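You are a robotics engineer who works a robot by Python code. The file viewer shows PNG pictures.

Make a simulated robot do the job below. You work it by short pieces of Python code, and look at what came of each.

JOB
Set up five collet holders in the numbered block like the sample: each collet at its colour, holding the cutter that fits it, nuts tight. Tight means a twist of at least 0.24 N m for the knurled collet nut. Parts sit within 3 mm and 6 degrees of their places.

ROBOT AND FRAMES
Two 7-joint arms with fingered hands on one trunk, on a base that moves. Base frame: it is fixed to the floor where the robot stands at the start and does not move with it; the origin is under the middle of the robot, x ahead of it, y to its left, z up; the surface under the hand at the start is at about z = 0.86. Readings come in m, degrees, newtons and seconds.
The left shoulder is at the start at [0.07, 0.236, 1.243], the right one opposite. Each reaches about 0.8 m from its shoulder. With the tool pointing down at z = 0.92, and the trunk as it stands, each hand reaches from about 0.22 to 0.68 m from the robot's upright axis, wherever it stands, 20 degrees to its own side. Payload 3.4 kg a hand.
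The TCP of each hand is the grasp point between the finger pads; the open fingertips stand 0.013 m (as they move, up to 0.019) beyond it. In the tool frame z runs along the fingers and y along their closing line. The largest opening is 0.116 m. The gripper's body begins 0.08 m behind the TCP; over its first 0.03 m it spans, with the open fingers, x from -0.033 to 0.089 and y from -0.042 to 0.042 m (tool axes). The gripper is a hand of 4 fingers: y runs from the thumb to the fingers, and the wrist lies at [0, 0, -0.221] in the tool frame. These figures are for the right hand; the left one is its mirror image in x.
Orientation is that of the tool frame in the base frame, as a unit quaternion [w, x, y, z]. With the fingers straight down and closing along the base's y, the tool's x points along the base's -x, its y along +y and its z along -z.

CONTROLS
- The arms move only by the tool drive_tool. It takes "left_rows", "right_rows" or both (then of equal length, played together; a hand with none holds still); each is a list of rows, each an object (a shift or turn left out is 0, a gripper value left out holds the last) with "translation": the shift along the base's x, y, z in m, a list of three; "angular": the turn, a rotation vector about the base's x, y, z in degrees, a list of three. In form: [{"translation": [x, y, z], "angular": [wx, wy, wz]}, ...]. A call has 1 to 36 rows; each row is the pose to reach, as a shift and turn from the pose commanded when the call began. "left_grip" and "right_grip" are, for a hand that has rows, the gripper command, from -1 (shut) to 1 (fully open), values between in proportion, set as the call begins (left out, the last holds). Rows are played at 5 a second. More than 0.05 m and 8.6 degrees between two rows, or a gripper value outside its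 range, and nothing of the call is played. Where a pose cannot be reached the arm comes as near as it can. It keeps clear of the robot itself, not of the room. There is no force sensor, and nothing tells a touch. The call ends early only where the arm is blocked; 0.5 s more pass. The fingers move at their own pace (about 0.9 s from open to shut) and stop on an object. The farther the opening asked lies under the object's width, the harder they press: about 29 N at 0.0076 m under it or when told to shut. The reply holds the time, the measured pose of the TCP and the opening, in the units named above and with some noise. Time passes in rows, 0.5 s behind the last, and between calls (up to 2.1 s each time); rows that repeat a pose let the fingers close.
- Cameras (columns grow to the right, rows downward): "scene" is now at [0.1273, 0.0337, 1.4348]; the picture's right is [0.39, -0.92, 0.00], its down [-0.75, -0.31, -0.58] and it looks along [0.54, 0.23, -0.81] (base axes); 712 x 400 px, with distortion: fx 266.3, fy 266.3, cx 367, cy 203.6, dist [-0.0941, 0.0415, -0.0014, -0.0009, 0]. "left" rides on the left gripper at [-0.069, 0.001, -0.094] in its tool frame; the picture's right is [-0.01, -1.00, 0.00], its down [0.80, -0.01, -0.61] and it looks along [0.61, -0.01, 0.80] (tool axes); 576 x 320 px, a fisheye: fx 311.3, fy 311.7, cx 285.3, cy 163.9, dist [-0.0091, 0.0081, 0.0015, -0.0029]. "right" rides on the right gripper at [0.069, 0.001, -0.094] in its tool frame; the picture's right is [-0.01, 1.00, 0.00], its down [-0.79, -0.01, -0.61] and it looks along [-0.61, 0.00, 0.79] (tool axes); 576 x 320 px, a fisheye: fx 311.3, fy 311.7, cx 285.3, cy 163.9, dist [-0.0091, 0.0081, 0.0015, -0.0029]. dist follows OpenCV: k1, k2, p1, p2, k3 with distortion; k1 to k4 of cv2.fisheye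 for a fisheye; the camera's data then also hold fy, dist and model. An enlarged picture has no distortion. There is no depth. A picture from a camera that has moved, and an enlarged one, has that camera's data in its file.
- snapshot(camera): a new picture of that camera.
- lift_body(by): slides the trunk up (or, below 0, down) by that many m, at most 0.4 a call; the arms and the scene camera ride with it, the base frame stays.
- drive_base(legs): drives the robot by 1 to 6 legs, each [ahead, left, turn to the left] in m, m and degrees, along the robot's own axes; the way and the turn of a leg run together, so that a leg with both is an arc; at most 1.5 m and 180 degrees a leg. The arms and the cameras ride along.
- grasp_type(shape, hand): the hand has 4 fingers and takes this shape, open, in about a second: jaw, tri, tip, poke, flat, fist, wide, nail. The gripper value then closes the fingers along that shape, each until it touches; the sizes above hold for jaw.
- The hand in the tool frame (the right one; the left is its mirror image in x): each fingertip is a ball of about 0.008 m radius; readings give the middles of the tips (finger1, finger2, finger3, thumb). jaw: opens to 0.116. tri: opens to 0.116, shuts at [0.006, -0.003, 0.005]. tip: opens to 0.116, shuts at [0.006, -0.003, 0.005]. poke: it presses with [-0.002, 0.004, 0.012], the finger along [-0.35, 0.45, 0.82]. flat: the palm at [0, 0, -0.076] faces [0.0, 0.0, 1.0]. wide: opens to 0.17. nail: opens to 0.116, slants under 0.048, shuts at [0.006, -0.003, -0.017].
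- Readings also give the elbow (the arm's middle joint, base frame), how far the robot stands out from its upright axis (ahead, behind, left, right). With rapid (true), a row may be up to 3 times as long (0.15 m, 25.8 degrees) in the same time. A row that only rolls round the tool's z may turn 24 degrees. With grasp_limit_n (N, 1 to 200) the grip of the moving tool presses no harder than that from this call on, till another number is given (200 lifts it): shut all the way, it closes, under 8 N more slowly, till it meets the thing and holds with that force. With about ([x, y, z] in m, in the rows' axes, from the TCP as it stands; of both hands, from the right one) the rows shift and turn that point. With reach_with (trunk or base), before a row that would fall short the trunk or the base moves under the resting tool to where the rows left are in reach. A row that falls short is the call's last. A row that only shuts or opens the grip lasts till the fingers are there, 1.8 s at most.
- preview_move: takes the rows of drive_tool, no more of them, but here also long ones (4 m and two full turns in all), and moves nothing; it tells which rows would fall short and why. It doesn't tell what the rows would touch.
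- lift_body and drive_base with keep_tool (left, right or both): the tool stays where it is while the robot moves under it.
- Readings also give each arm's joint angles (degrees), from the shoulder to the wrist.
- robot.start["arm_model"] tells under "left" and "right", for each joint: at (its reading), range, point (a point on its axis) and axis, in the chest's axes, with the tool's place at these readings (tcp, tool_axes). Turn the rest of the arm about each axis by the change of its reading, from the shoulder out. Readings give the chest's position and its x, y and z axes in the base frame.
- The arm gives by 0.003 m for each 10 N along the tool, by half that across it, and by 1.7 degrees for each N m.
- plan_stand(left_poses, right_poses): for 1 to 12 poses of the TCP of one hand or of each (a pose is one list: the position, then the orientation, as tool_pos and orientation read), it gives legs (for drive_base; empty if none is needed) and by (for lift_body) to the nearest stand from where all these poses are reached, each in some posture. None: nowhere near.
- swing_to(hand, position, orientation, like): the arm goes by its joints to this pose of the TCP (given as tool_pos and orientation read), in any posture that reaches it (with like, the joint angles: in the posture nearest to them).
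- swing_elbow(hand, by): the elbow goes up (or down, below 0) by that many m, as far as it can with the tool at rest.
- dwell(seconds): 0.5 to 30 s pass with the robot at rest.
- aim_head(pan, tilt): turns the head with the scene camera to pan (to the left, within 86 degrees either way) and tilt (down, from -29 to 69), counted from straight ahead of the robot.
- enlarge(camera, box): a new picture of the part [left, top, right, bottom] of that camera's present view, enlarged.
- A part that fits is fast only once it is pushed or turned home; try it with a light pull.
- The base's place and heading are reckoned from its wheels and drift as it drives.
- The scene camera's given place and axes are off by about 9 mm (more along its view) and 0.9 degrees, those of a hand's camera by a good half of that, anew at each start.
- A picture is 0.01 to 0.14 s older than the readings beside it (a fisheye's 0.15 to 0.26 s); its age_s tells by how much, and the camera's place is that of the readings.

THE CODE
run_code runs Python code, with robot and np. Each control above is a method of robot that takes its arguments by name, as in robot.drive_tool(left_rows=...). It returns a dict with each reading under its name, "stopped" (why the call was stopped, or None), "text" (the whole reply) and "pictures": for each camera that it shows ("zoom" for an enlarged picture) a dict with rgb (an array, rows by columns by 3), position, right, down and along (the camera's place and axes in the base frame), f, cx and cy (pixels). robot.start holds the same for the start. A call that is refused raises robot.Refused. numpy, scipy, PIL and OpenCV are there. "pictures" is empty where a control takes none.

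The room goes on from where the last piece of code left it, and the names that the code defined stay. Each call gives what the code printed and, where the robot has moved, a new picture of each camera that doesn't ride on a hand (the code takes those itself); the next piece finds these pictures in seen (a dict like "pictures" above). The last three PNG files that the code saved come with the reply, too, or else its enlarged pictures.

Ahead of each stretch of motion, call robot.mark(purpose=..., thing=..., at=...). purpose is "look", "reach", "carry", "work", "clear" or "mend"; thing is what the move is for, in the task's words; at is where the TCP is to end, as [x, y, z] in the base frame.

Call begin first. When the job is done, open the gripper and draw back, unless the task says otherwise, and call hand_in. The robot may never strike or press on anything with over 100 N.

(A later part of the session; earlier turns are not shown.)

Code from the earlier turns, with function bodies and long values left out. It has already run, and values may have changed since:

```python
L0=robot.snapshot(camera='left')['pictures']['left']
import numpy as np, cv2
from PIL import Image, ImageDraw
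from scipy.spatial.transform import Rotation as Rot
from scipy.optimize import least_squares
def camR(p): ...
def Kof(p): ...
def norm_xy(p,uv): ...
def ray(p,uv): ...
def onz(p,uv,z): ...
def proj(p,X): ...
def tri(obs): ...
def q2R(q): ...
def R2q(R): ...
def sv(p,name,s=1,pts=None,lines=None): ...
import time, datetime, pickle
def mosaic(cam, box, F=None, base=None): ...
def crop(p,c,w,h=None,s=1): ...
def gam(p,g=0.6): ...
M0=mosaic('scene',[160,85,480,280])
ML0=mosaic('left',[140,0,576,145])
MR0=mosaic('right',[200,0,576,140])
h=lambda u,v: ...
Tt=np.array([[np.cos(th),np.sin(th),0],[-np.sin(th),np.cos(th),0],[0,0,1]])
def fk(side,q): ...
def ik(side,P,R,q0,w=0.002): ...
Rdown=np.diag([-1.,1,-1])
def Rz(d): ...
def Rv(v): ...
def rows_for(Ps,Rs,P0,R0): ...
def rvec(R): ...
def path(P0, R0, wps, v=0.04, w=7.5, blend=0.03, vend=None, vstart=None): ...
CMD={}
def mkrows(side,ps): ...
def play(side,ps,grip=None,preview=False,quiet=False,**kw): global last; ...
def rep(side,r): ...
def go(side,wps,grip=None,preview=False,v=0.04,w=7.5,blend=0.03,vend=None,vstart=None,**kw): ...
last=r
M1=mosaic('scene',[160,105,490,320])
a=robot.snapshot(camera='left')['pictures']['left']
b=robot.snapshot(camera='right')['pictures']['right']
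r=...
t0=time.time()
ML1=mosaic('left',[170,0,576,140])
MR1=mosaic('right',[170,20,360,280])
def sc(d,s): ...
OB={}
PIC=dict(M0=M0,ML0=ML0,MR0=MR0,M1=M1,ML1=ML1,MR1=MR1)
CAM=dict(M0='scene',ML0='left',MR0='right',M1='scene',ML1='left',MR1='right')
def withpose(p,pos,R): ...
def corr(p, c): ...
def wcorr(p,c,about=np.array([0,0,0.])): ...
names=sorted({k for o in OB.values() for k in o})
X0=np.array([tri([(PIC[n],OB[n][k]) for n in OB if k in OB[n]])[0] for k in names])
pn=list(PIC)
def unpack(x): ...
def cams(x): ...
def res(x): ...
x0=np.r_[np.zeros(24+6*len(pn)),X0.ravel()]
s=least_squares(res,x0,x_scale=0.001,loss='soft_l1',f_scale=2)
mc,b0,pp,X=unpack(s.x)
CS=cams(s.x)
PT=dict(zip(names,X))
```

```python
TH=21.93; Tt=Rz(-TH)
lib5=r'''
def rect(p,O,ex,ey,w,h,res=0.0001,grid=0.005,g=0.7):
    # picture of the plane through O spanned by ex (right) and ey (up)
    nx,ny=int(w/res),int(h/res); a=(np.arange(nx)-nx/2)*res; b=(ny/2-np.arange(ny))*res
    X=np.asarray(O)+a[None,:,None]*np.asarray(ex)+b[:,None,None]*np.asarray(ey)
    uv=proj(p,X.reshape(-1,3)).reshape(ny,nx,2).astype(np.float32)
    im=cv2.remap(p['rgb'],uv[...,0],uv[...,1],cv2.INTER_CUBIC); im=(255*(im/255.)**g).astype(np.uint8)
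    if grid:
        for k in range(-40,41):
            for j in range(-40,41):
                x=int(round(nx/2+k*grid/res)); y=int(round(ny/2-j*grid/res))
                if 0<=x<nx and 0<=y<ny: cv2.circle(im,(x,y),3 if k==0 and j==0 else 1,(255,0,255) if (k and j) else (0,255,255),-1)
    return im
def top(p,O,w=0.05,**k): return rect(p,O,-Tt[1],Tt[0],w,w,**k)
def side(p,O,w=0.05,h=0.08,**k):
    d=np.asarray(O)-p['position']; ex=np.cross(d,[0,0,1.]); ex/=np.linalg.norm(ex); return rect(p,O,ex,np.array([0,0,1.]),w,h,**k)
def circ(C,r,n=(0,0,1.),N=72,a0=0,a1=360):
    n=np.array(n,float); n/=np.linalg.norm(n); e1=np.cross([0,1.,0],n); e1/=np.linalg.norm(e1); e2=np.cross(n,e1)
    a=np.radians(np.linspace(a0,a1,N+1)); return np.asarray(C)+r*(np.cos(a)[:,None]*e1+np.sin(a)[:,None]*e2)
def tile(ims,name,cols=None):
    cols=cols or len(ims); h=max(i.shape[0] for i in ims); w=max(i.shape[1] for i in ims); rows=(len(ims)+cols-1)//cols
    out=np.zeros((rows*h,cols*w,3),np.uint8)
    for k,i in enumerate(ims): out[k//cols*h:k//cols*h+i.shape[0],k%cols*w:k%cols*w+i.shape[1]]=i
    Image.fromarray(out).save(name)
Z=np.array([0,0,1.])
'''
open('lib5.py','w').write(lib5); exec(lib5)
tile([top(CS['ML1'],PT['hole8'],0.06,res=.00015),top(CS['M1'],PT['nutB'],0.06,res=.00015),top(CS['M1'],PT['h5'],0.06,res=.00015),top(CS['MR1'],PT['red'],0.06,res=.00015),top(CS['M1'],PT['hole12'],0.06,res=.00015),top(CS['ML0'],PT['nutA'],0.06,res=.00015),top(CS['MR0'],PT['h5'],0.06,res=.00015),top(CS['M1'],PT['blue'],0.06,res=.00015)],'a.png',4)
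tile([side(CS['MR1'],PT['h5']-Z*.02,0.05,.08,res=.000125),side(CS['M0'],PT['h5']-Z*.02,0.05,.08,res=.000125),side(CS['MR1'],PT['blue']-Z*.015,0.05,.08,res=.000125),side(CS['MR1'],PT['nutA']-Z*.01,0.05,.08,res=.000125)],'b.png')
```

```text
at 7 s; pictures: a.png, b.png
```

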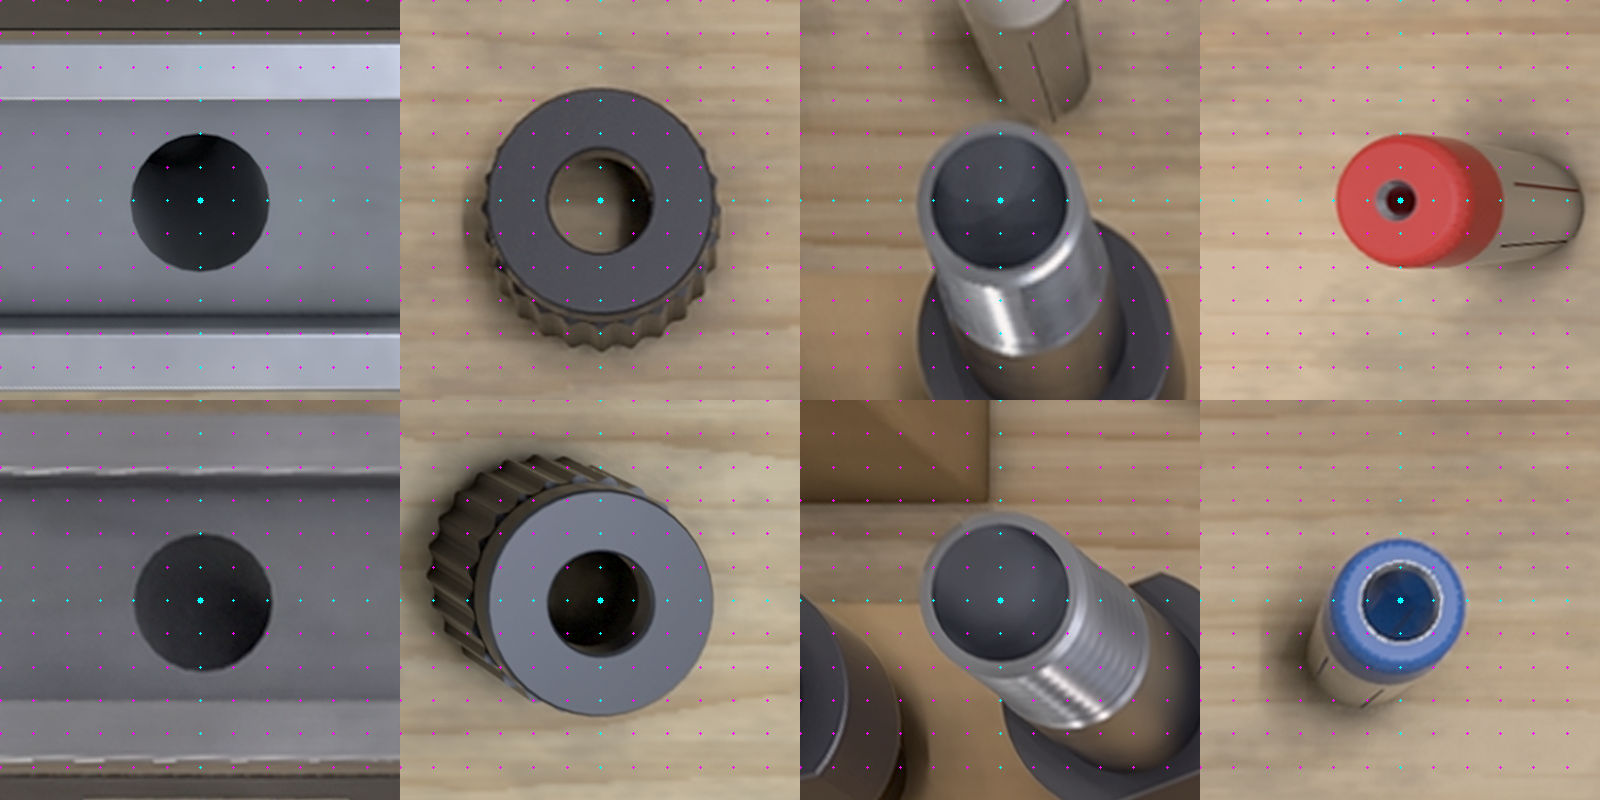

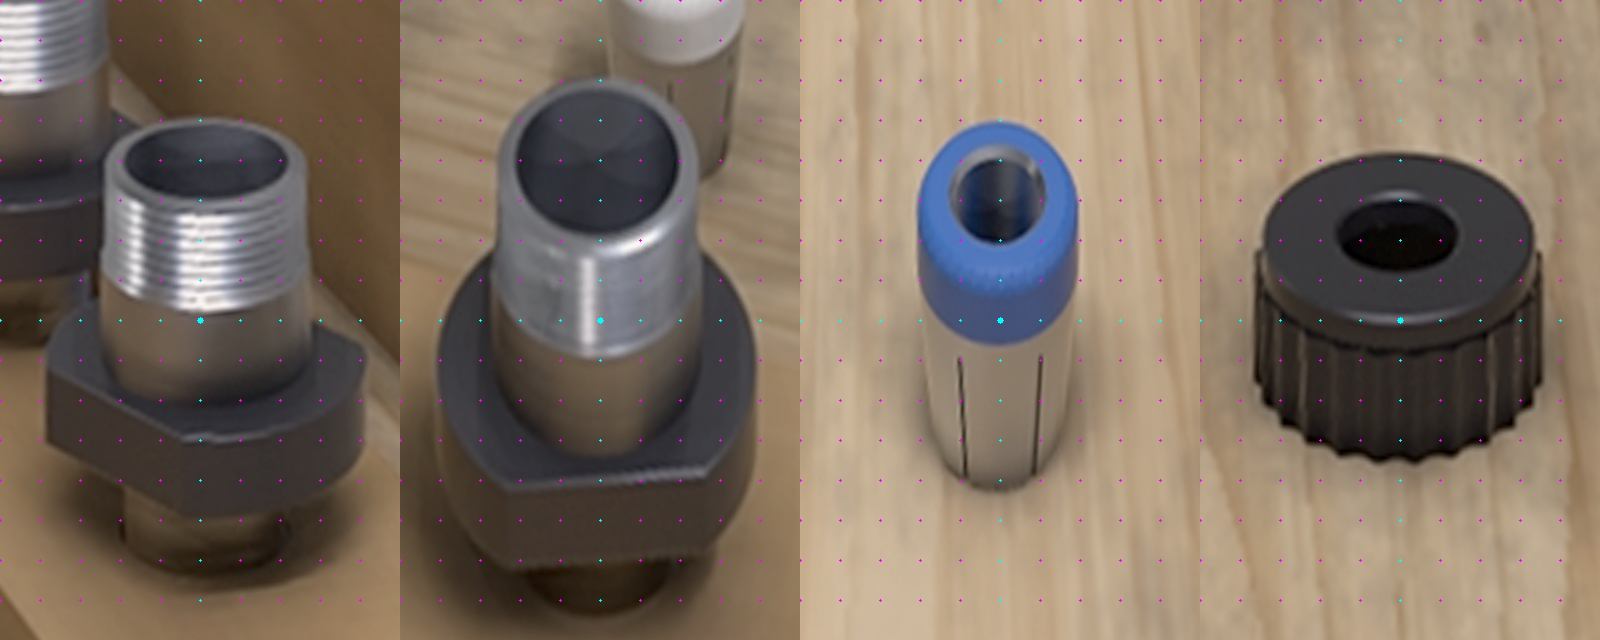

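```python
def Raz(az): return Rz(az+TH)@Rdown     # left hand, camera toward table azimuth az
def gw(w): return float(np.clip(2*w/0.116-1,-1,1))
def fl(P): return [round(float(x),4) for x in P]
CMD['left']=(np.array([0.4075,0.531,1.1075]),q2R([-0.002,-0.001,1.0,-0.001]))
CMD['right']=(np.array([0.529,-0.234,1.189]),q2R([-0.097, 0.77, -0.619, -0.122]))
Pt=PT['h1']+Z*0.075
go('left',[(Pt,Raz(135))],preview=True,v=0.045,w=8.2)
robot.mark(purpose='reach',thing='collet holder',at=fl(PT['h1']-Z*.008))
r=go('left',[(Pt,Raz(135))],grip=gw(0.05),v=0.045,w=8.2)
print(r['left_fingertips'])
a=robot.snapshot(camera='left')['pictures']['left']; print(a['position']); sv(a,'a.png',2)
```

```text
21 rows: every row is in reach
t 12.5 pos [0.4726 0.6216 1.0017] err mm [-1.9 -0.9  1.4] deg [ 0.18  0.31 -0.25] w 0.0504 q [-0.3, 109.5, -22.5, 89.4, -68.9, 69.0, 58.3] chest z 1.2424
[[-0.0189, 0.0334, 0.0049], [0.019, 0.0333, 0.0044], [0.0187, -0.0328, 0.0054], [-0.0194, -0.0328, 0.0038]]
[0.4098 0.648  1.0973]
at 13 s; pictures: scene, a.png
```

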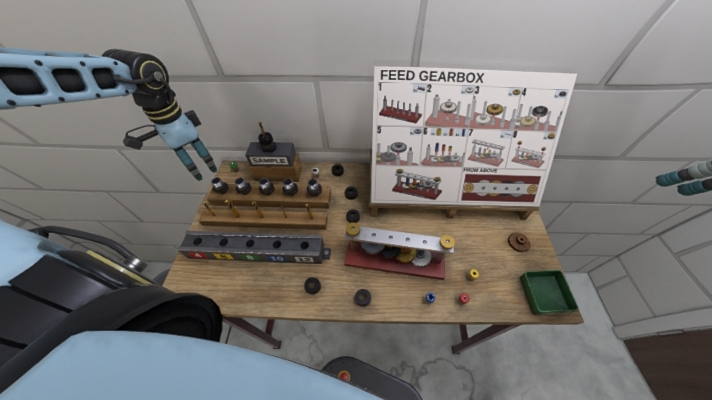

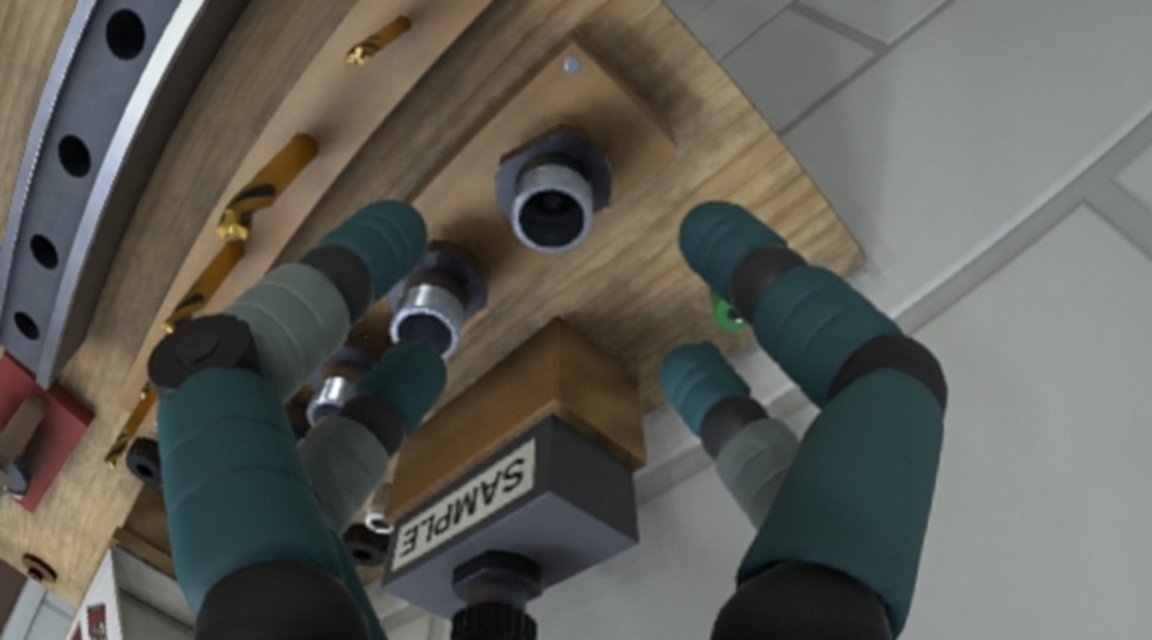

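```python
lib6=r'''
from scipy.ndimage import map_coordinates, gaussian_filter
def gray(p,sig=0.8):
    k='_g%.1f'%sig
    if k not in p: p[k]=gaussian_filter((p['rgb'].astype(np.float32).mean(2)/255.)**0.6,sig)
    return p[k]
def basis(n):
    n=np.array(n,float); n/=np.linalg.norm(n); e1=np.cross([0,1.,0],n); e1/=np.linalg.norm(e1); return e1,np.cross(n,e1),n
def samp(g,uv): return map_coordinates(g,[uv[...,1],uv[...,0]],order=1,mode='nearest')
def fitcirc(p,C,r,pol=1,n=(0,0,1.),search=0.002,fixr=False,keep=None,win=3.0,g=None,N=90):
    # pol=+1: brighter outside; -1: darker outside; 0: either. returns centre, radius, rms px, share of inliers
    g=gray(p) if g is None else g; e1,e2,n=basis(n); a=np.linspace(0,2*np.pi,N,endpoint=False); D=np.cos(a)[:,None]*e1+np.sin(a)[:,None]*e2
    if keep is not None: D=D[keep(D)]
    C=np.array(C,float)
    def geo(C,r):
        uv=proj(p,C+r*D); tn=proj(p,C+r*D+1e-5*np.cross(n,D))-uv; nr=np.c_[tn[:,1],-tn[:,0]]; nr/=np.linalg.norm(nr,axis=1)[:,None]
        nr*=np.sign(((proj(p,C+r*1.01*D)-uv)*nr).sum(1))[:,None]; return uv,nr
    if search>0:
        uv,nr=geo(C,r); c0=proj(p,C); px=np.linalg.norm(proj(p,C+search*e1)-c0)+np.linalg.norm(proj(p,C+search*e2)-c0); k=int(px/2)+1
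        sh=np.stack(np.meshgrid(np.arange(-k,k+1),np.arange(-k,k+1)),-1).reshape(-1,1,2).astype(float)
        d=samp(g,uv+sh+1.5*nr)-samp(g,uv+sh-1.5*nr); d=d*pol if pol else np.abs(d); sc=np.sqrt(np.clip(d,0,None)).sum(1)
        dd=ray(p,c0+sh[sc.argmax(),0]); C=p['position']+dd*((C-p['position'])@n/(dd@n))
    for it in range(3):
        uv,nr=geo(C,r); t=np.arange(-win,win+.01,.25); q=uv[:,None]+t[None,:,None]*nr[:,None]
        d=samp(g,q+.7*nr[:,None])-samp(g,q-.7*nr[:,None]); d=d*pol if pol else np.abs(d)
        i=d.argmax(1); m=d.max(1); w=np.clip(d-0.6*m[:,None],0,None)*(np.abs(t[None]-t[i][:,None])<2); tt=(w*t).sum(1)/np.maximum(w.sum(1),1e-9)
        H,W=g.shape; ok=(i>0)&(i<len(t)-1)&(m>max(0.006,0.2*np.percentile(m,75)))&(uv[:,0]>3)&(uv[:,1]>3)&(uv[:,0]<W-4)&(uv[:,1]<H-4)
        if ok.sum()<10: return C,r,9,0
        E=(uv+tt[:,None]*nr)[ok]
        def f(x): return ((proj(p,C+x[0]*e1+x[1]*e2+(r+(0 if fixr else x[2]))*D[ok])-E)*nr[ok]).sum(1)
        s=least_squares(f,np.zeros(2 if fixr else 3),x_scale=1e-4,loss='cauchy',f_scale=0.5); C=C+s.x[0]*e1+s.x[1]*e2; r=r+(0 if fixr else s.x[2])
    inl=np.abs(s.fun)<1
    return C,r,float(np.sqrt(np.mean(s.fun[inl]**2))) if inl.any() else 9,float(inl.sum()/len(D))
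def zoomat(cam,X,zoom=6,ref=None,mc=None):
    # enlargement centred on a point of the room
    W,H=(712,400) if cam=='scene' else (576,320)
    p=ref or robot.snapshot(camera=cam)['pictures'][cam]
    c=proj(corr(p,MC[cam]),X); w,h=W/zoom,H/zoom
    l=int(np.clip(c[0]-w/2,0,W-w)); t=int(np.clip(c[1]-h/2,0,H-h))
    return robot.enlarge(camera=cam,box=[l,t,int(l+w),int(t+h)])['pictures']['zoom']
'''
open('lib6.py','w').write(lib6); exec(lib6); MC=mc
t0=time.time()
ML2=mosaic('left',[0,0,460,300],F=1100); print(time.time()-t0,ML2['rgb'].shape)
M2=mosaic('scene',[120,90,350,270]); print(M2['position'])
c=corr(ML2,MC['left']); sv(c,'a.png',0.55,pts=proj(c,np.array([PT[k] for k in ['hole4','hole6','hole8','hole10','hole12','h1','h2','h3','scr3','scr4','green','white']])))
sv(M2,'b.png',0.8)
```

```text
95.24618625640869 (2098, 2538, 3)
[0.2233 0.0857 1.4343]
at 13 s; pictures: a.png, b.png
```

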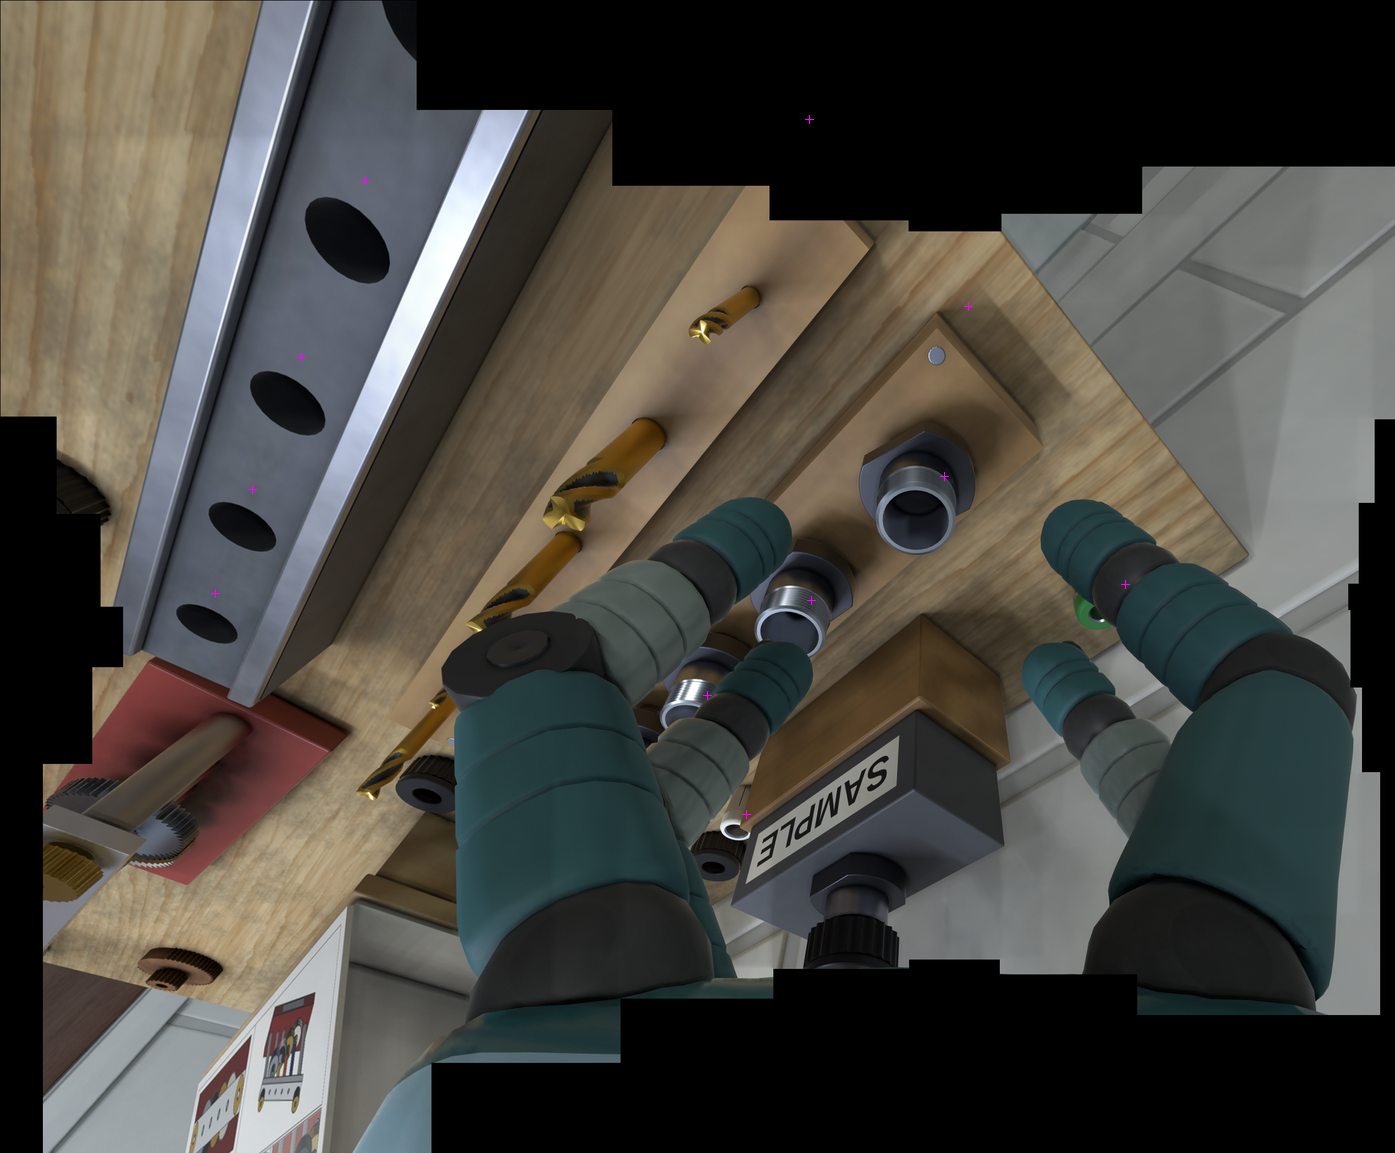

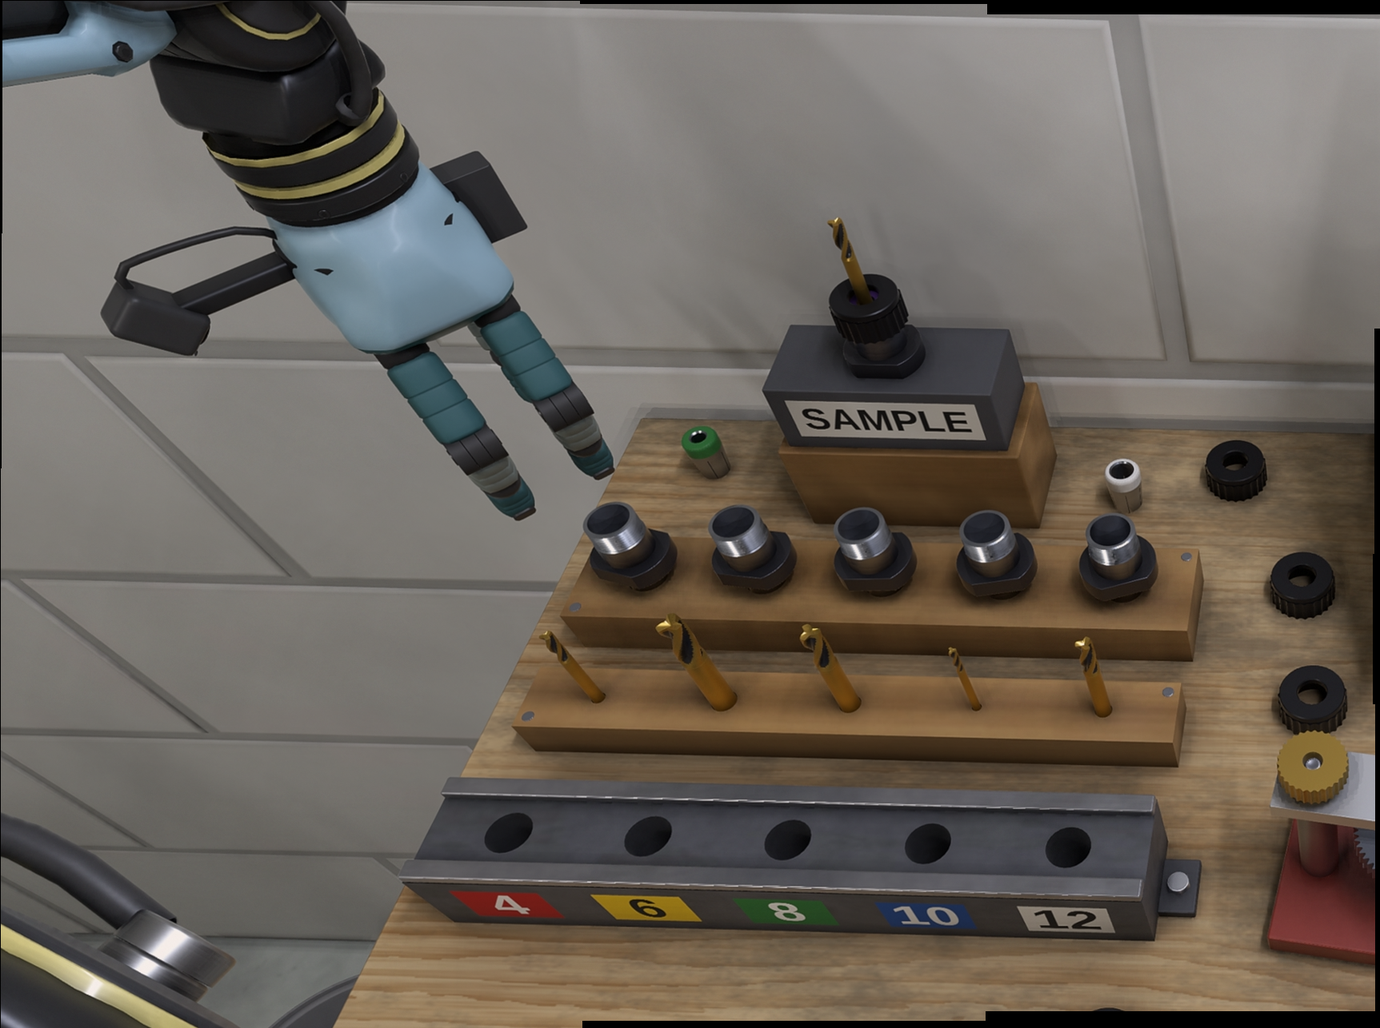

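```python
OB['ML2']=sc(dict(hole6=(347,240),hole8=(287,403),hole10=(242,526),hole12=(207,623),scr4=(936,355),h1=(915,517),h2=(789,631),nutE=(427,795),nutC=(713,867)),0.55)
OB['M2']={k:proj(corr(M2,MC['scene']),PT[k]) for k in ['hole4','hole6','hole8','hole10','hole12','h1','h2','h3','h4','h5','scr1','scr2','scr3','scr4','nutC','nutD','nutE','white','green']}
PIC.update(ML2=ML2,M2=M2); CAM.update(ML2='left',M2='scene')
GROUPS=[['hole4','hole6','hole8','hole10','hole12'],['nutA','nutB','nutC','nutD','nutE'],['red','blue','yellow','white','green'],['h1','h2','h3','h4','h5'],['scr1','scr3'],['scr2','scr4'],['gb1','gb2','gb3','gb4']]
def BA(sig=0.5,pn_t=0.0005,pn_r=0.001,show=True,extra=None):
    global PT,CS,MC,PP
    pn=list(PIC); names=sorted({k for o in OB.values() for k in o}); ix={k:i for i,k in enumerate(names)}
    def unpack(x): return dict(scene=x[0:6],left=x[6:12],right=x[12:18]),x[18:24],x[24:24+6*len(pn)].reshape(-1,6),x[24+6*len(pn):].reshape(-1,3)
    slim={n:{k:v for k,v in PIC[n].items() if k in('position','right','down','along','f','cx','cy','fy','dist','model')} for n in pn}
    def cams(x,src):
        mc,b0,pp,X=unpack(x); out={}
        for i,n in enumerate(pn):
            p=corr(corr(src[n],pp[i]),mc[CAM[n]]); out[n]=wcorr(p,b0) if n in('M0','ML0','MR0') else p
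        return out
    def res(x):
        mc,b0,pp,X=unpack(x); cs=cams(x,slim); r=[]
        for n in pn:
            ks=list(OB[n]); r.append((proj(cs[n],X[[ix[k] for k in ks]])-np.array([OB[n][k] for k in ks])).ravel()/sig)
        r+= [mc['scene']/np.r_[.005,.005,.008,[.009]*3],mc['left']/np.r_[[.004]*3,[.007]*3],mc['right']/np.r_[[.004]*3,[.007]*3],b0/np.r_[.005,.005,.0002,.0003,.0003,.005],(pp/np.r_[[pn_t]*3,[pn_r]*3]).ravel()]
        for g in GROUPS:
            hz=X[[ix[k] for k in g],2]; r.append((hz-hz.mean())/.0001)
        if extra: r.append(extra(mc,cs))
        return np.concatenate(r)
    x0=np.r_[MC['scene'],MC['left'],MC['right'],np.zeros(6+6*len(pn)),np.array([PT[k] for k in names]).ravel()]
    s=least_squares(res,x0,x_scale=0.001,max_nfev=8); s=least_squares(res,s.x,x_scale=0.001,loss='soft_l1',f_scale=2,max_nfev=25)
    MC,b0,pp,X=unpack(s.x); CS=cams(s.x,PIC); PT.update(zip(names,X)); PP=dict(zip(pn,pp))
    print('cost',s.cost)
    for k,v in MC.items(): print(k,v[:3]*1000,np.degrees(v[3:]))
    print('b0',b0)
    for n in pn: print(n,np.round(PP[n][:3]*1000,2),np.round(np.degrees(PP[n][3:]),3),'rms',round(float(np.sqrt(np.mean([(proj(CS[n],PT[k])-OB[n][k])**2 for k in OB[n]]))),2))
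    if show:
        for k in names: print(k.ljust(7),PT[k],Tt@PT[k],[(n,round(float(np.linalg.norm(proj(CS[n],PT[k])-OB[n][k])),1)) for n in pn if k in OB[n] and np.linalg.norm(proj(CS[n],PT[k])-OB[n][k])>0.7])
BA(1.0,show=False)
RAD=lambda k:(0.0103,1) if k.startswith('hole') else (0.0102,1) if k[0]=='h' else (0.0168,1) if k.startswith('nut') else (0.0028,0) if k.startswith('scr') else None
def refine(n,verbose=False):
    out=[]
    for k in list(OB[n]):
        if RAD(k) is None: continue
        r0,pol=RAD(k); p=CS[n]; C0=onz(p,OB[n][k],PT[k][2])
        keep=None
        if k.startswith('nut'):
            d=PT[k]-p['position']; d[2]=0; d/=np.linalg.norm(d); keep=lambda D:D@d>-0.15
        C,r,e,f=fitcirc(p,C0,r0,pol,search=0,keep=keep,fixr=k.startswith('nut'))
        if f>0.6: out.append((k,round(r*1000,2),round(float(np.linalg.norm(proj(p,C)-OB[n][k])),1))); OB[n][k]=proj(p,C)
        else: out.append((k,'x'))
    if verbose: print(n,out)
for n in PIC: refine(n,True)
BA(0.5)
```

```text
cost 61.40504974663693
scene [ 5.3774  0.2198 -3.4443] [ 0.5285 -0.0589 -0.4637]
left [ 3.8573 -7.6109 -5.9502] [-0.3133  0.1577  0.2168]
right [-2.3804  1.3297  5.5114] [ 0.7792 -0.0019  0.3978]
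b0 [-0.0005  0.      0.0001 -0.     -0.0001  0.0008]
M0 [ 0.06 -0.12 -0.1 ] [ 0.022  0.001 -0.022] rms 0.6
ML0 [-0.07  0.14 -0.1 ] [-0.003  0.045 -0.027] rms 0.33
MR0 [-0.03  0.03 -0.05] [ 0.006 -0.059  0.05 ] rms 0.78
M1 [0.03 0.12 0.06] [-0.022 -0.     0.018] rms 0.77
ML1 [ 0.12  0.04 -0.24] [ 0.003 -0.086  0.004] rms 0.59
MR1 [-0.   -0.01  0.13] [ 0.005  0.059 -0.041] rms 0.49
ML2 [ 0.01 -0.27  0.27] [-0.005  0.031  0.027] rms 1.02
M2 [-0.04 -0.    0.03] [ 0.005 -0.002 -0.001] rms 0.32
M0 [('hole4', np.float64(10.18), 0.6), ('hole6', np.float64(10.17), 0.1), ('hole8', np.float64(10.16), 0.5), ('hole10', np.float64(10.16), 0.4), ('hole12', np.float64(10.17), 0.3), ('nutA', 16.8, 1.6), ('nutB', 16.8, 0.6), ('nutC', 16.8, 0.9), ('nutD', 16.8, 1.8), ('h5', np.float64(10.15), 0.9), ('h4', np.float64(10.16), 1.4), ('h3', np.float64(10.15), 1.1), ('h2', np.float64(10.13), 1.8), ('h1', np.float64(10.16), 1.7), ('scr1', np.float64(2.87), 0.8), ('scr2', np.float64(2.94), 0.8), ('scr3', np.float64(2.93), 0.4)]
ML0 [('hole4', np.float64(10.24), 2.5), ('hole6', np.float64(10.25), 2.9), ('nutA', 16.8, 2.8), ('nutB', 16.8, 0.9)]
MR0 [('hole12', np.float64(10.24), 2.4), ('h5', 'x'), ('h4', np.float64(10.21), 10.0), ('h3', np.float64(10.21), 7.3), ('scr1', np.float64(3.05), 0.7), ('scr2', np.float64(3.04), 0.9), ('nutE', 16.8, 3.8)]
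M1 [('hole4', np.float64(10.19), 0.2), ('hole6', np.float64(10.19), 0.7), ('hole8', np.float64(10.18), 0.9), ('hole10', np.float64(10.19), 1.0), ('hole12', np.float64(10.19), 0.7), ('nutA', 16.8, 0.4), ('nutB', 16.8, 0.4), ('nutC', 16.8, 1.1), ('nutD', 16.8, 1.0), ('nutE', 16.8, 1.7), ('h1', np.float64(10.15), 0.5), ('h2', np.float64(10.15), 2.2), ('h3', np.float64(10.17), 2.9), ('h4', np.float64(10.17), 2.9), ('h5', np.float64(10.18), 2.7), ('scr1', np.float64(3.0), 0.8), ('scr2', np.float64(3.0), 0.3), ('scr3', np.float64(2.97), 1.0), ('scr4', np.float64(3.06), 0.4)]
ML1 [('hole4', np.float64(10.22), 1.1), ('hole6', np.float64(10.22), 1.7), ('hole8', np.float64(10.22), 1.9), ('hole10', np.float64(10.21), 0.9), ('hole12', np.float64(10.2), 1.3), ('nutA', 16.8, 0.4), ('nutB', 16.8, 2.7), ('scr3', np.float64(2.72), 1.9), ('scr4', np.float64(2.94), 0.9)]
MR1 [('nutB', 16.8, 2.7), ('nutA', 16.8, 1.1), ('nutE', 16.8, 1.6), ('hole12', np.float64(10.18), 1.7), ('hole10', np.float64(10.15), 1.0), ('hole8', np.float64(10.13), 1.2), ('hole6', np.float64(10.12), 1.3), ('hole4', np.float64(10.09), 1.4), ('scr1', np.float64(2.97), 0.6), ('scr2', np.float64(2.88), 1.2), ('scr3', np.float64(2.83), 1.5)]
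ML2 [('hole6', np.float64(10.26), 3.3), ('hole8', np.float64(10.24), 2.8), ('hole10', np.float64(10.22), 2.9), ('hole12', np.float64(10.21), 2.4), ('scr4', np.float64(2.7), 1.3), ('h1', np.float64(10.27), 7.3), ('h2', np.float64(10.25), 7.3), ('nutE', 16.8, 2.7), ('nutC', 'x')]
M2 [('hole4', np.float64(10.19), 0.6), ('hole6', np.float64(10.2), 0.8), ('hole8', np.float64(10.19), 0.5), ('hole10', np.float64(10.19), 0.8), ('hole12', np.float64(10.19), 0.5), ('h1', np.float64(10.17), 0.4), ('h2', np.float64(10.16), 1.2), ('h3', np.float64(10.18), 0.8), ('h4', np.float64(10.21), 0.8), ('h5', np.float64(10.17), 0.6), ('scr1', np.float64(3.04), 0.3), ('scr2', np.float64(3.0), 0.6), ('scr3', np.float64(2.87), 0.6), ('scr4', np.float64(3.09), 0.9), ('nutC', 16.8, 0.3), ('nutD', 16.8, 0.2), ('nutE', 16.8, 0.5)]
cost 72.70057431716629
scene [ 4.3589  1.0108 -4.1021] [ 0.5971  0.0316 -0.4506]
left [ 3.0149 -9.0148 -5.9259] [-0.5008  0.2421  0.2894]
right [-2.1714  1.7803  5.3954] [ 0.8545 -0.0148  0.3774]
b0 [-0.0001 -0.0004  0.0001 -0.     -0.      0.0012]
M0 [ 0.02 -0.04  0.09] [ 0.014 -0.015 -0.006] rms 0.27
ML0 [-0.04  0.25 -0.16] [0.005 0.022 0.007] rms 0.12
MR0 [-0.06  0.13 -0.16] [ 0.027 -0.043  0.001] rms 0.82
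M1 [ 0.01 -0.08 -0.05] [-0.016  0.008  0.007] rms 0.44
ML1 [ 0.08 -0.08 -0.19] [-0.006 -0.042  0.029] rms 0.12
MR1 [ 0.03 -0.1   0.23] [-0.015  0.042  0.006] rms 0.37
ML2 [ 0.01 -0.26  0.28] [-0.007  0.023 -0.03 ] rms 0.08
M2 [ 0.01  0.13 -0.06] [ 0.008  0.007 -0.006] rms 0.25
blue    [0.4295 0.0209 0.881 ] [ 0.4062 -0.141   0.881 ] [('MR1', 1.0)]
gb1     [0.4858 0.1753 0.9447] [ 0.5161 -0.0188  0.9447] []
gb2     [0.4948 0.1405 0.9447] [ 0.5114 -0.0545  0.9447] [('MR1', 0.8)]
gb3     [0.5037 0.1053 0.9447] [ 0.5066 -0.0904  0.9447] []
gb4     [0.5125 0.0706 0.9447] [ 0.5018 -0.1259  0.9447] [('MR0', 0.9), ('MR1', 0.8)]
green   [0.5741 0.6617 0.8811] [0.7797 0.3994 0.8811] [('M1', 0.9)]
h1      [0.4802 0.6164 0.9268] [0.6757 0.3925 0.9268] []
h2      [0.5038 0.557  0.9269] [0.6754 0.3285 0.9269] []
h3      [0.5276 0.4978 0.9269] [0.6753 0.2647 0.9269] []
h4      [0.5512 0.4384 0.9268] [0.6751 0.2008 0.9268] []
h5      [0.5743 0.3786 0.9269] [0.6741 0.1367 0.9269] [('M0', 0.8), ('MR0', 1.9), ('M1', 0.9), ('M2', 1.0)]
hole10  [0.4007 0.3787 0.8948] [0.5131 0.2017 0.8948] []
hole12  [0.4243 0.3193 0.8948] [0.5129 0.1377 0.8948] []
hole4   [0.3299 0.5568 0.8947] [0.514  0.3933 0.8947] []
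hole6   [0.3535 0.4975 0.8948] [0.5137 0.3295 0.8948] []
hole8   [0.3771 0.4381 0.8948] [0.5134 0.2655 0.8948] []
nutA    [0.3576 0.2665 0.8696] [0.4313 0.1137 0.8696] []
nutB    [0.3778 0.1539 0.8696] [0.408  0.0016 0.8696] []
nutC    [0.6906 0.3728 0.8696] [0.7799 0.0879 0.8696] []
nutD    [0.6277 0.2994 0.8696] [0.6941 0.0433 0.8696] []
nutE    [0.5603 0.2618 0.8696] [0.6175 0.0336 0.8696] [('M1', 0.8)]
red     [ 0.4545 -0.0465  0.8811] [ 0.4042 -0.2129  0.8811] [('M1', 1.1), ('MR1', 0.8)]
scr1    [0.5269 0.3268 0.8766] [0.6108 0.1063 0.8766] []
scr2    [0.6068 0.3584 0.8807] [0.6967 0.1058 0.8807] []
scr3    [0.3872 0.6131 0.8766] [0.5882 0.4241 0.8766] []
scr4    [0.4484 0.637  0.8808] [0.6538 0.4235 0.8808] []
tabFL   [0.1657 0.5661 0.8514] [0.3651 0.4633 0.8514] []
white   [0.648  0.4219 0.8811] [0.7586 0.1493 0.8811] [('M0', 1.2), ('MR0', 3.0), ('M1', 2.2)]
yellow  [ 0.5169 -0.0555  0.8812] [ 0.4587 -0.2445  0.8812] [('MR0', 1.7), ('MR1', 1.2)]
at 13 s; pictures: none, as the robot has not moved
```

```python
def tcp_of(p):  # nominal TCP pose implied by an uncorrected left picture
    Rm=np.stack([[-0.01,-1.0,0],[0.80,-0.01,-0.61],[0.61,-0.01,0.80]],1); return p['position'],camR(p)
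for p,rd in ((L0,robot.start),(ML1,dict(left_tool_pos=[0.4075,0.531,1.1075],left_orientation=[-0.002,-0.001,1.0,-0.001])),(ML2,last)):
    R=q2R(rd['left_orientation']); print((p['position']-rd['left_tool_pos'])@R, rvec(R.T@camR(p)))
R=q2R(last['left_orientation']); P=np.array(last['left_tool_pos']); tips=P+np.array(last['left_fingertips'])@R.T
def ball(p,C,r=0.008): return proj(p,circ(C,r,n=C-p['position']))
c=CS['ML2']; cc=proj(c,tips.mean(0))
ims=[]
for q in (c,ML2):
    q=crop(q,cc,1100,600); sv(q,'t.png',1,lines=[ball(q,t) for t in tips]); ims.append(np.array(Image.open('t.png')))
tile(ims,'a.png',1)
c=CS['M2']; q=crop(c,proj(c,tips.mean(0)),300,250,3); sv(q,'b.png',1,lines=[ball(q,t) for t in tips])
```

```text
[-0.0668  0.0013 -0.0951] [-29.0927  29.2    -87.0494]
[-0.0671  0.0001 -0.095 ] [-29.0746  29.2855 -87.0451]
[-0.0687  0.0005 -0.0952] [-29.1287  29.2476 -87.1436]
at 13 s; pictures: t.png, a.png, b.png
```

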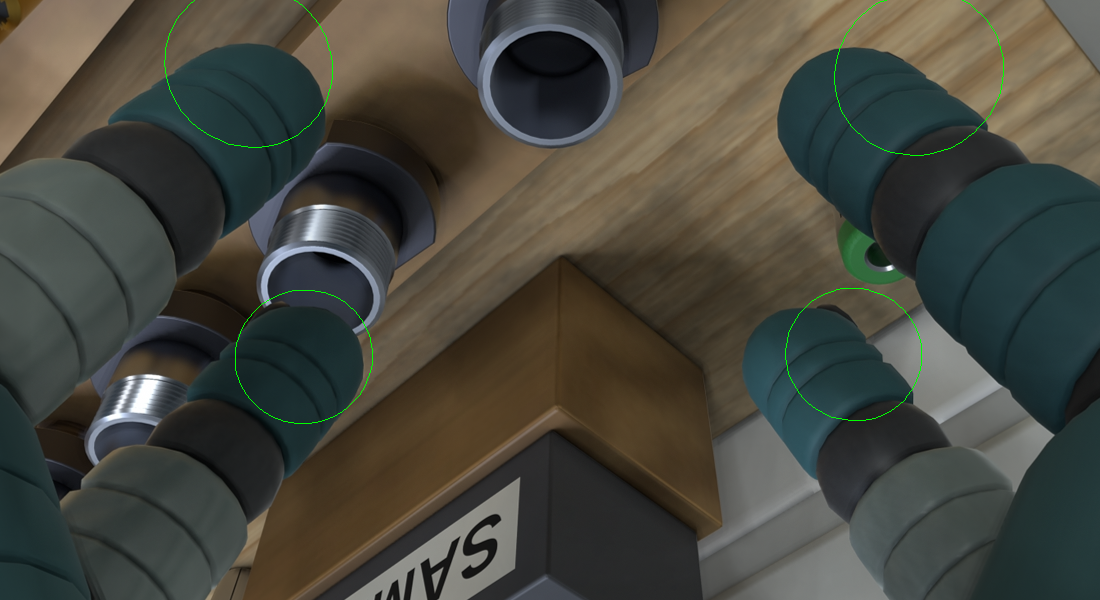

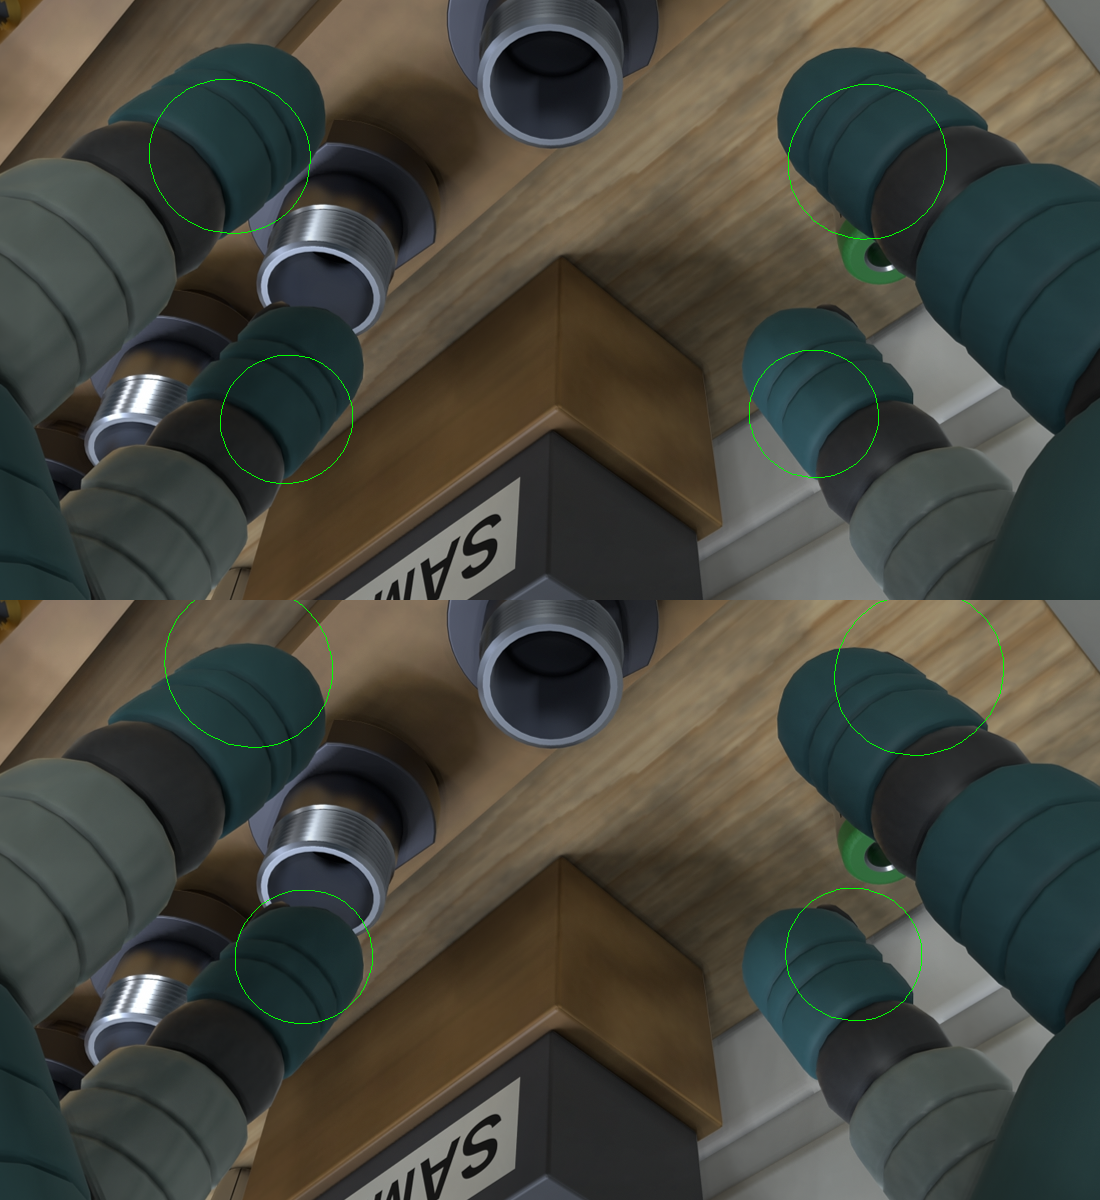

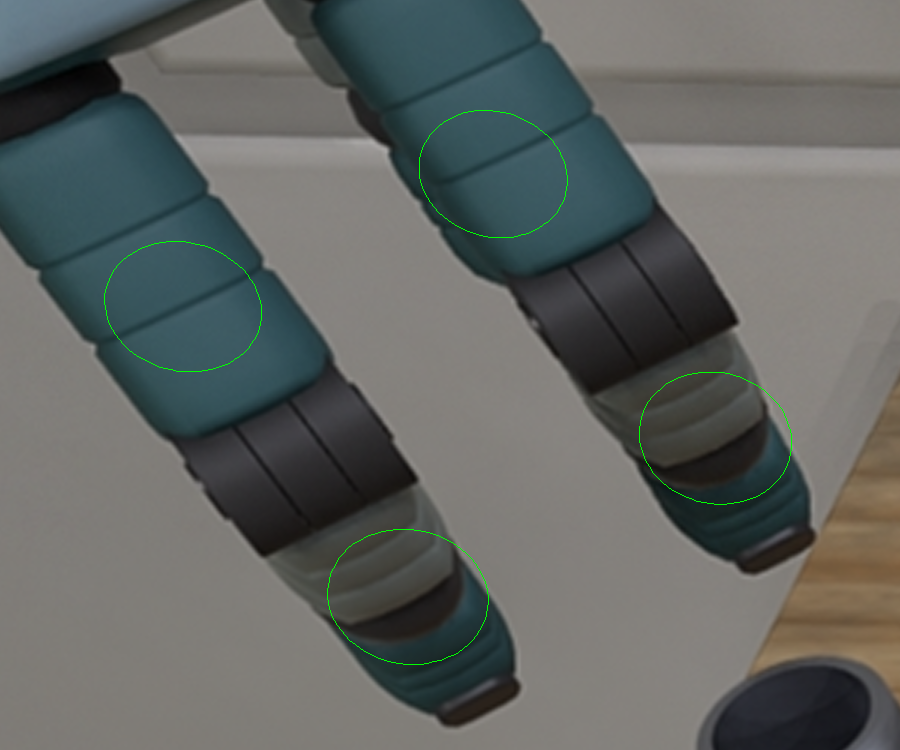

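```python
c=CS['ML2']; q=crop(ML2,cc,1100,600)
im=gaussian_filter(q['rgb'].astype(np.float32),(1,1,0)); teal=(im[...,1]+im[...,2])/2/(im[...,0]+3)
def outline(teal,c0,r0,a0,a1):
    a=np.radians(np.arange(a0,a1,4)); D=np.c_[np.cos(a),-np.sin(a)]; t=np.arange(0.6*r0,1.4*r0,.25)
    v=samp(teal,np.array(c0)+t[None,:,None]*D[:,None]); i=(v<1.22).argmax(1); return (np.array(c0)+t[i][:,None]*D)[i>0]
OL=[outline(teal,(247,120),78,-45,105),outline(teal,(303,367),62,-40,85),outline(teal,(805,370),62,95,215),outline(teal,(856,124),78,80,220)]
sv(q,'a.png',1,pts=np.vstack(OL))
MOUNT0=(np.array([-0.0685,0.0005,-0.0945]),Rv([-29.09,29.24,-87.08]))
w=0.0504; TN=np.array([[-.019,.008+w/2,.005],[.019,.008+w/2,.005],[.019,-.008-w/2,.005],[-.019,-.008-w/2,.005]])
def f(x,T,wr=0.3):
    p=corr(withpose(q,*MOUNT0),np.r_[x[:3],np.radians(x[3:6])]); r=[]
    for o,t in zip(OL,T): r.append((np.linalg.norm(np.cross(ray(p,o),t-p['position']),axis=1)-x[6])/0.0003/4)
    r.append((x[3:6]-[-.3,.2,.25])/wr); return np.concatenate(r)
for T_ in (TN,np.array(last['left_fingertips'])):
    s=least_squares(f,np.r_[0,0,0,0,0,0,.008],x_scale=[.001]*3+[.1]*3+[.001],args=(T_,)); p=corr(withpose(q,*MOUNT0),np.r_[s.x[:3],np.radians(s.x[3:6])]); print(s.x[:3]*1000,s.x[3:],p['position'],np.std(s.fun[:-3])*1.2)
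# each tip alone
p=corr(withpose(q,*MOUNT0),np.r_[s.x[:3],np.radians(s.x[3:6])])
for o,t in zip(OL,TN):
    s2=least_squares(lambda x:np.r_[np.linalg.norm(np.cross(ray(p,o),np.r_[x[:2],.005]-p['position']),axis=1)-x[2]],np.r_[t[:2],.008],x_scale=.001); print(s2.x,np.std(s2.fun))
```

```text
[  3.1839  -3.0869 -15.065 ] [-0.4017  0.2844  0.1942  0.0076] [-0.0801 -0.0026 -0.1046] 0.16079356889362184
[  3.1989  -2.9593 -14.5366] [-0.3525  0.163   0.0837  0.0076] [-0.0797 -0.0026 -0.1043] 0.1817699886097497
[-0.0185  0.0339  0.0079] 6.169791310474679e-05
[0.019  0.0336 0.0077] 7.271865800055993e-05
[ 0.0188 -0.0329  0.0078] 3.168034282394955e-05
[-0.0187 -0.0333  0.0078] 4.747950550470336e-05
at 13 s; pictures: a.png
```

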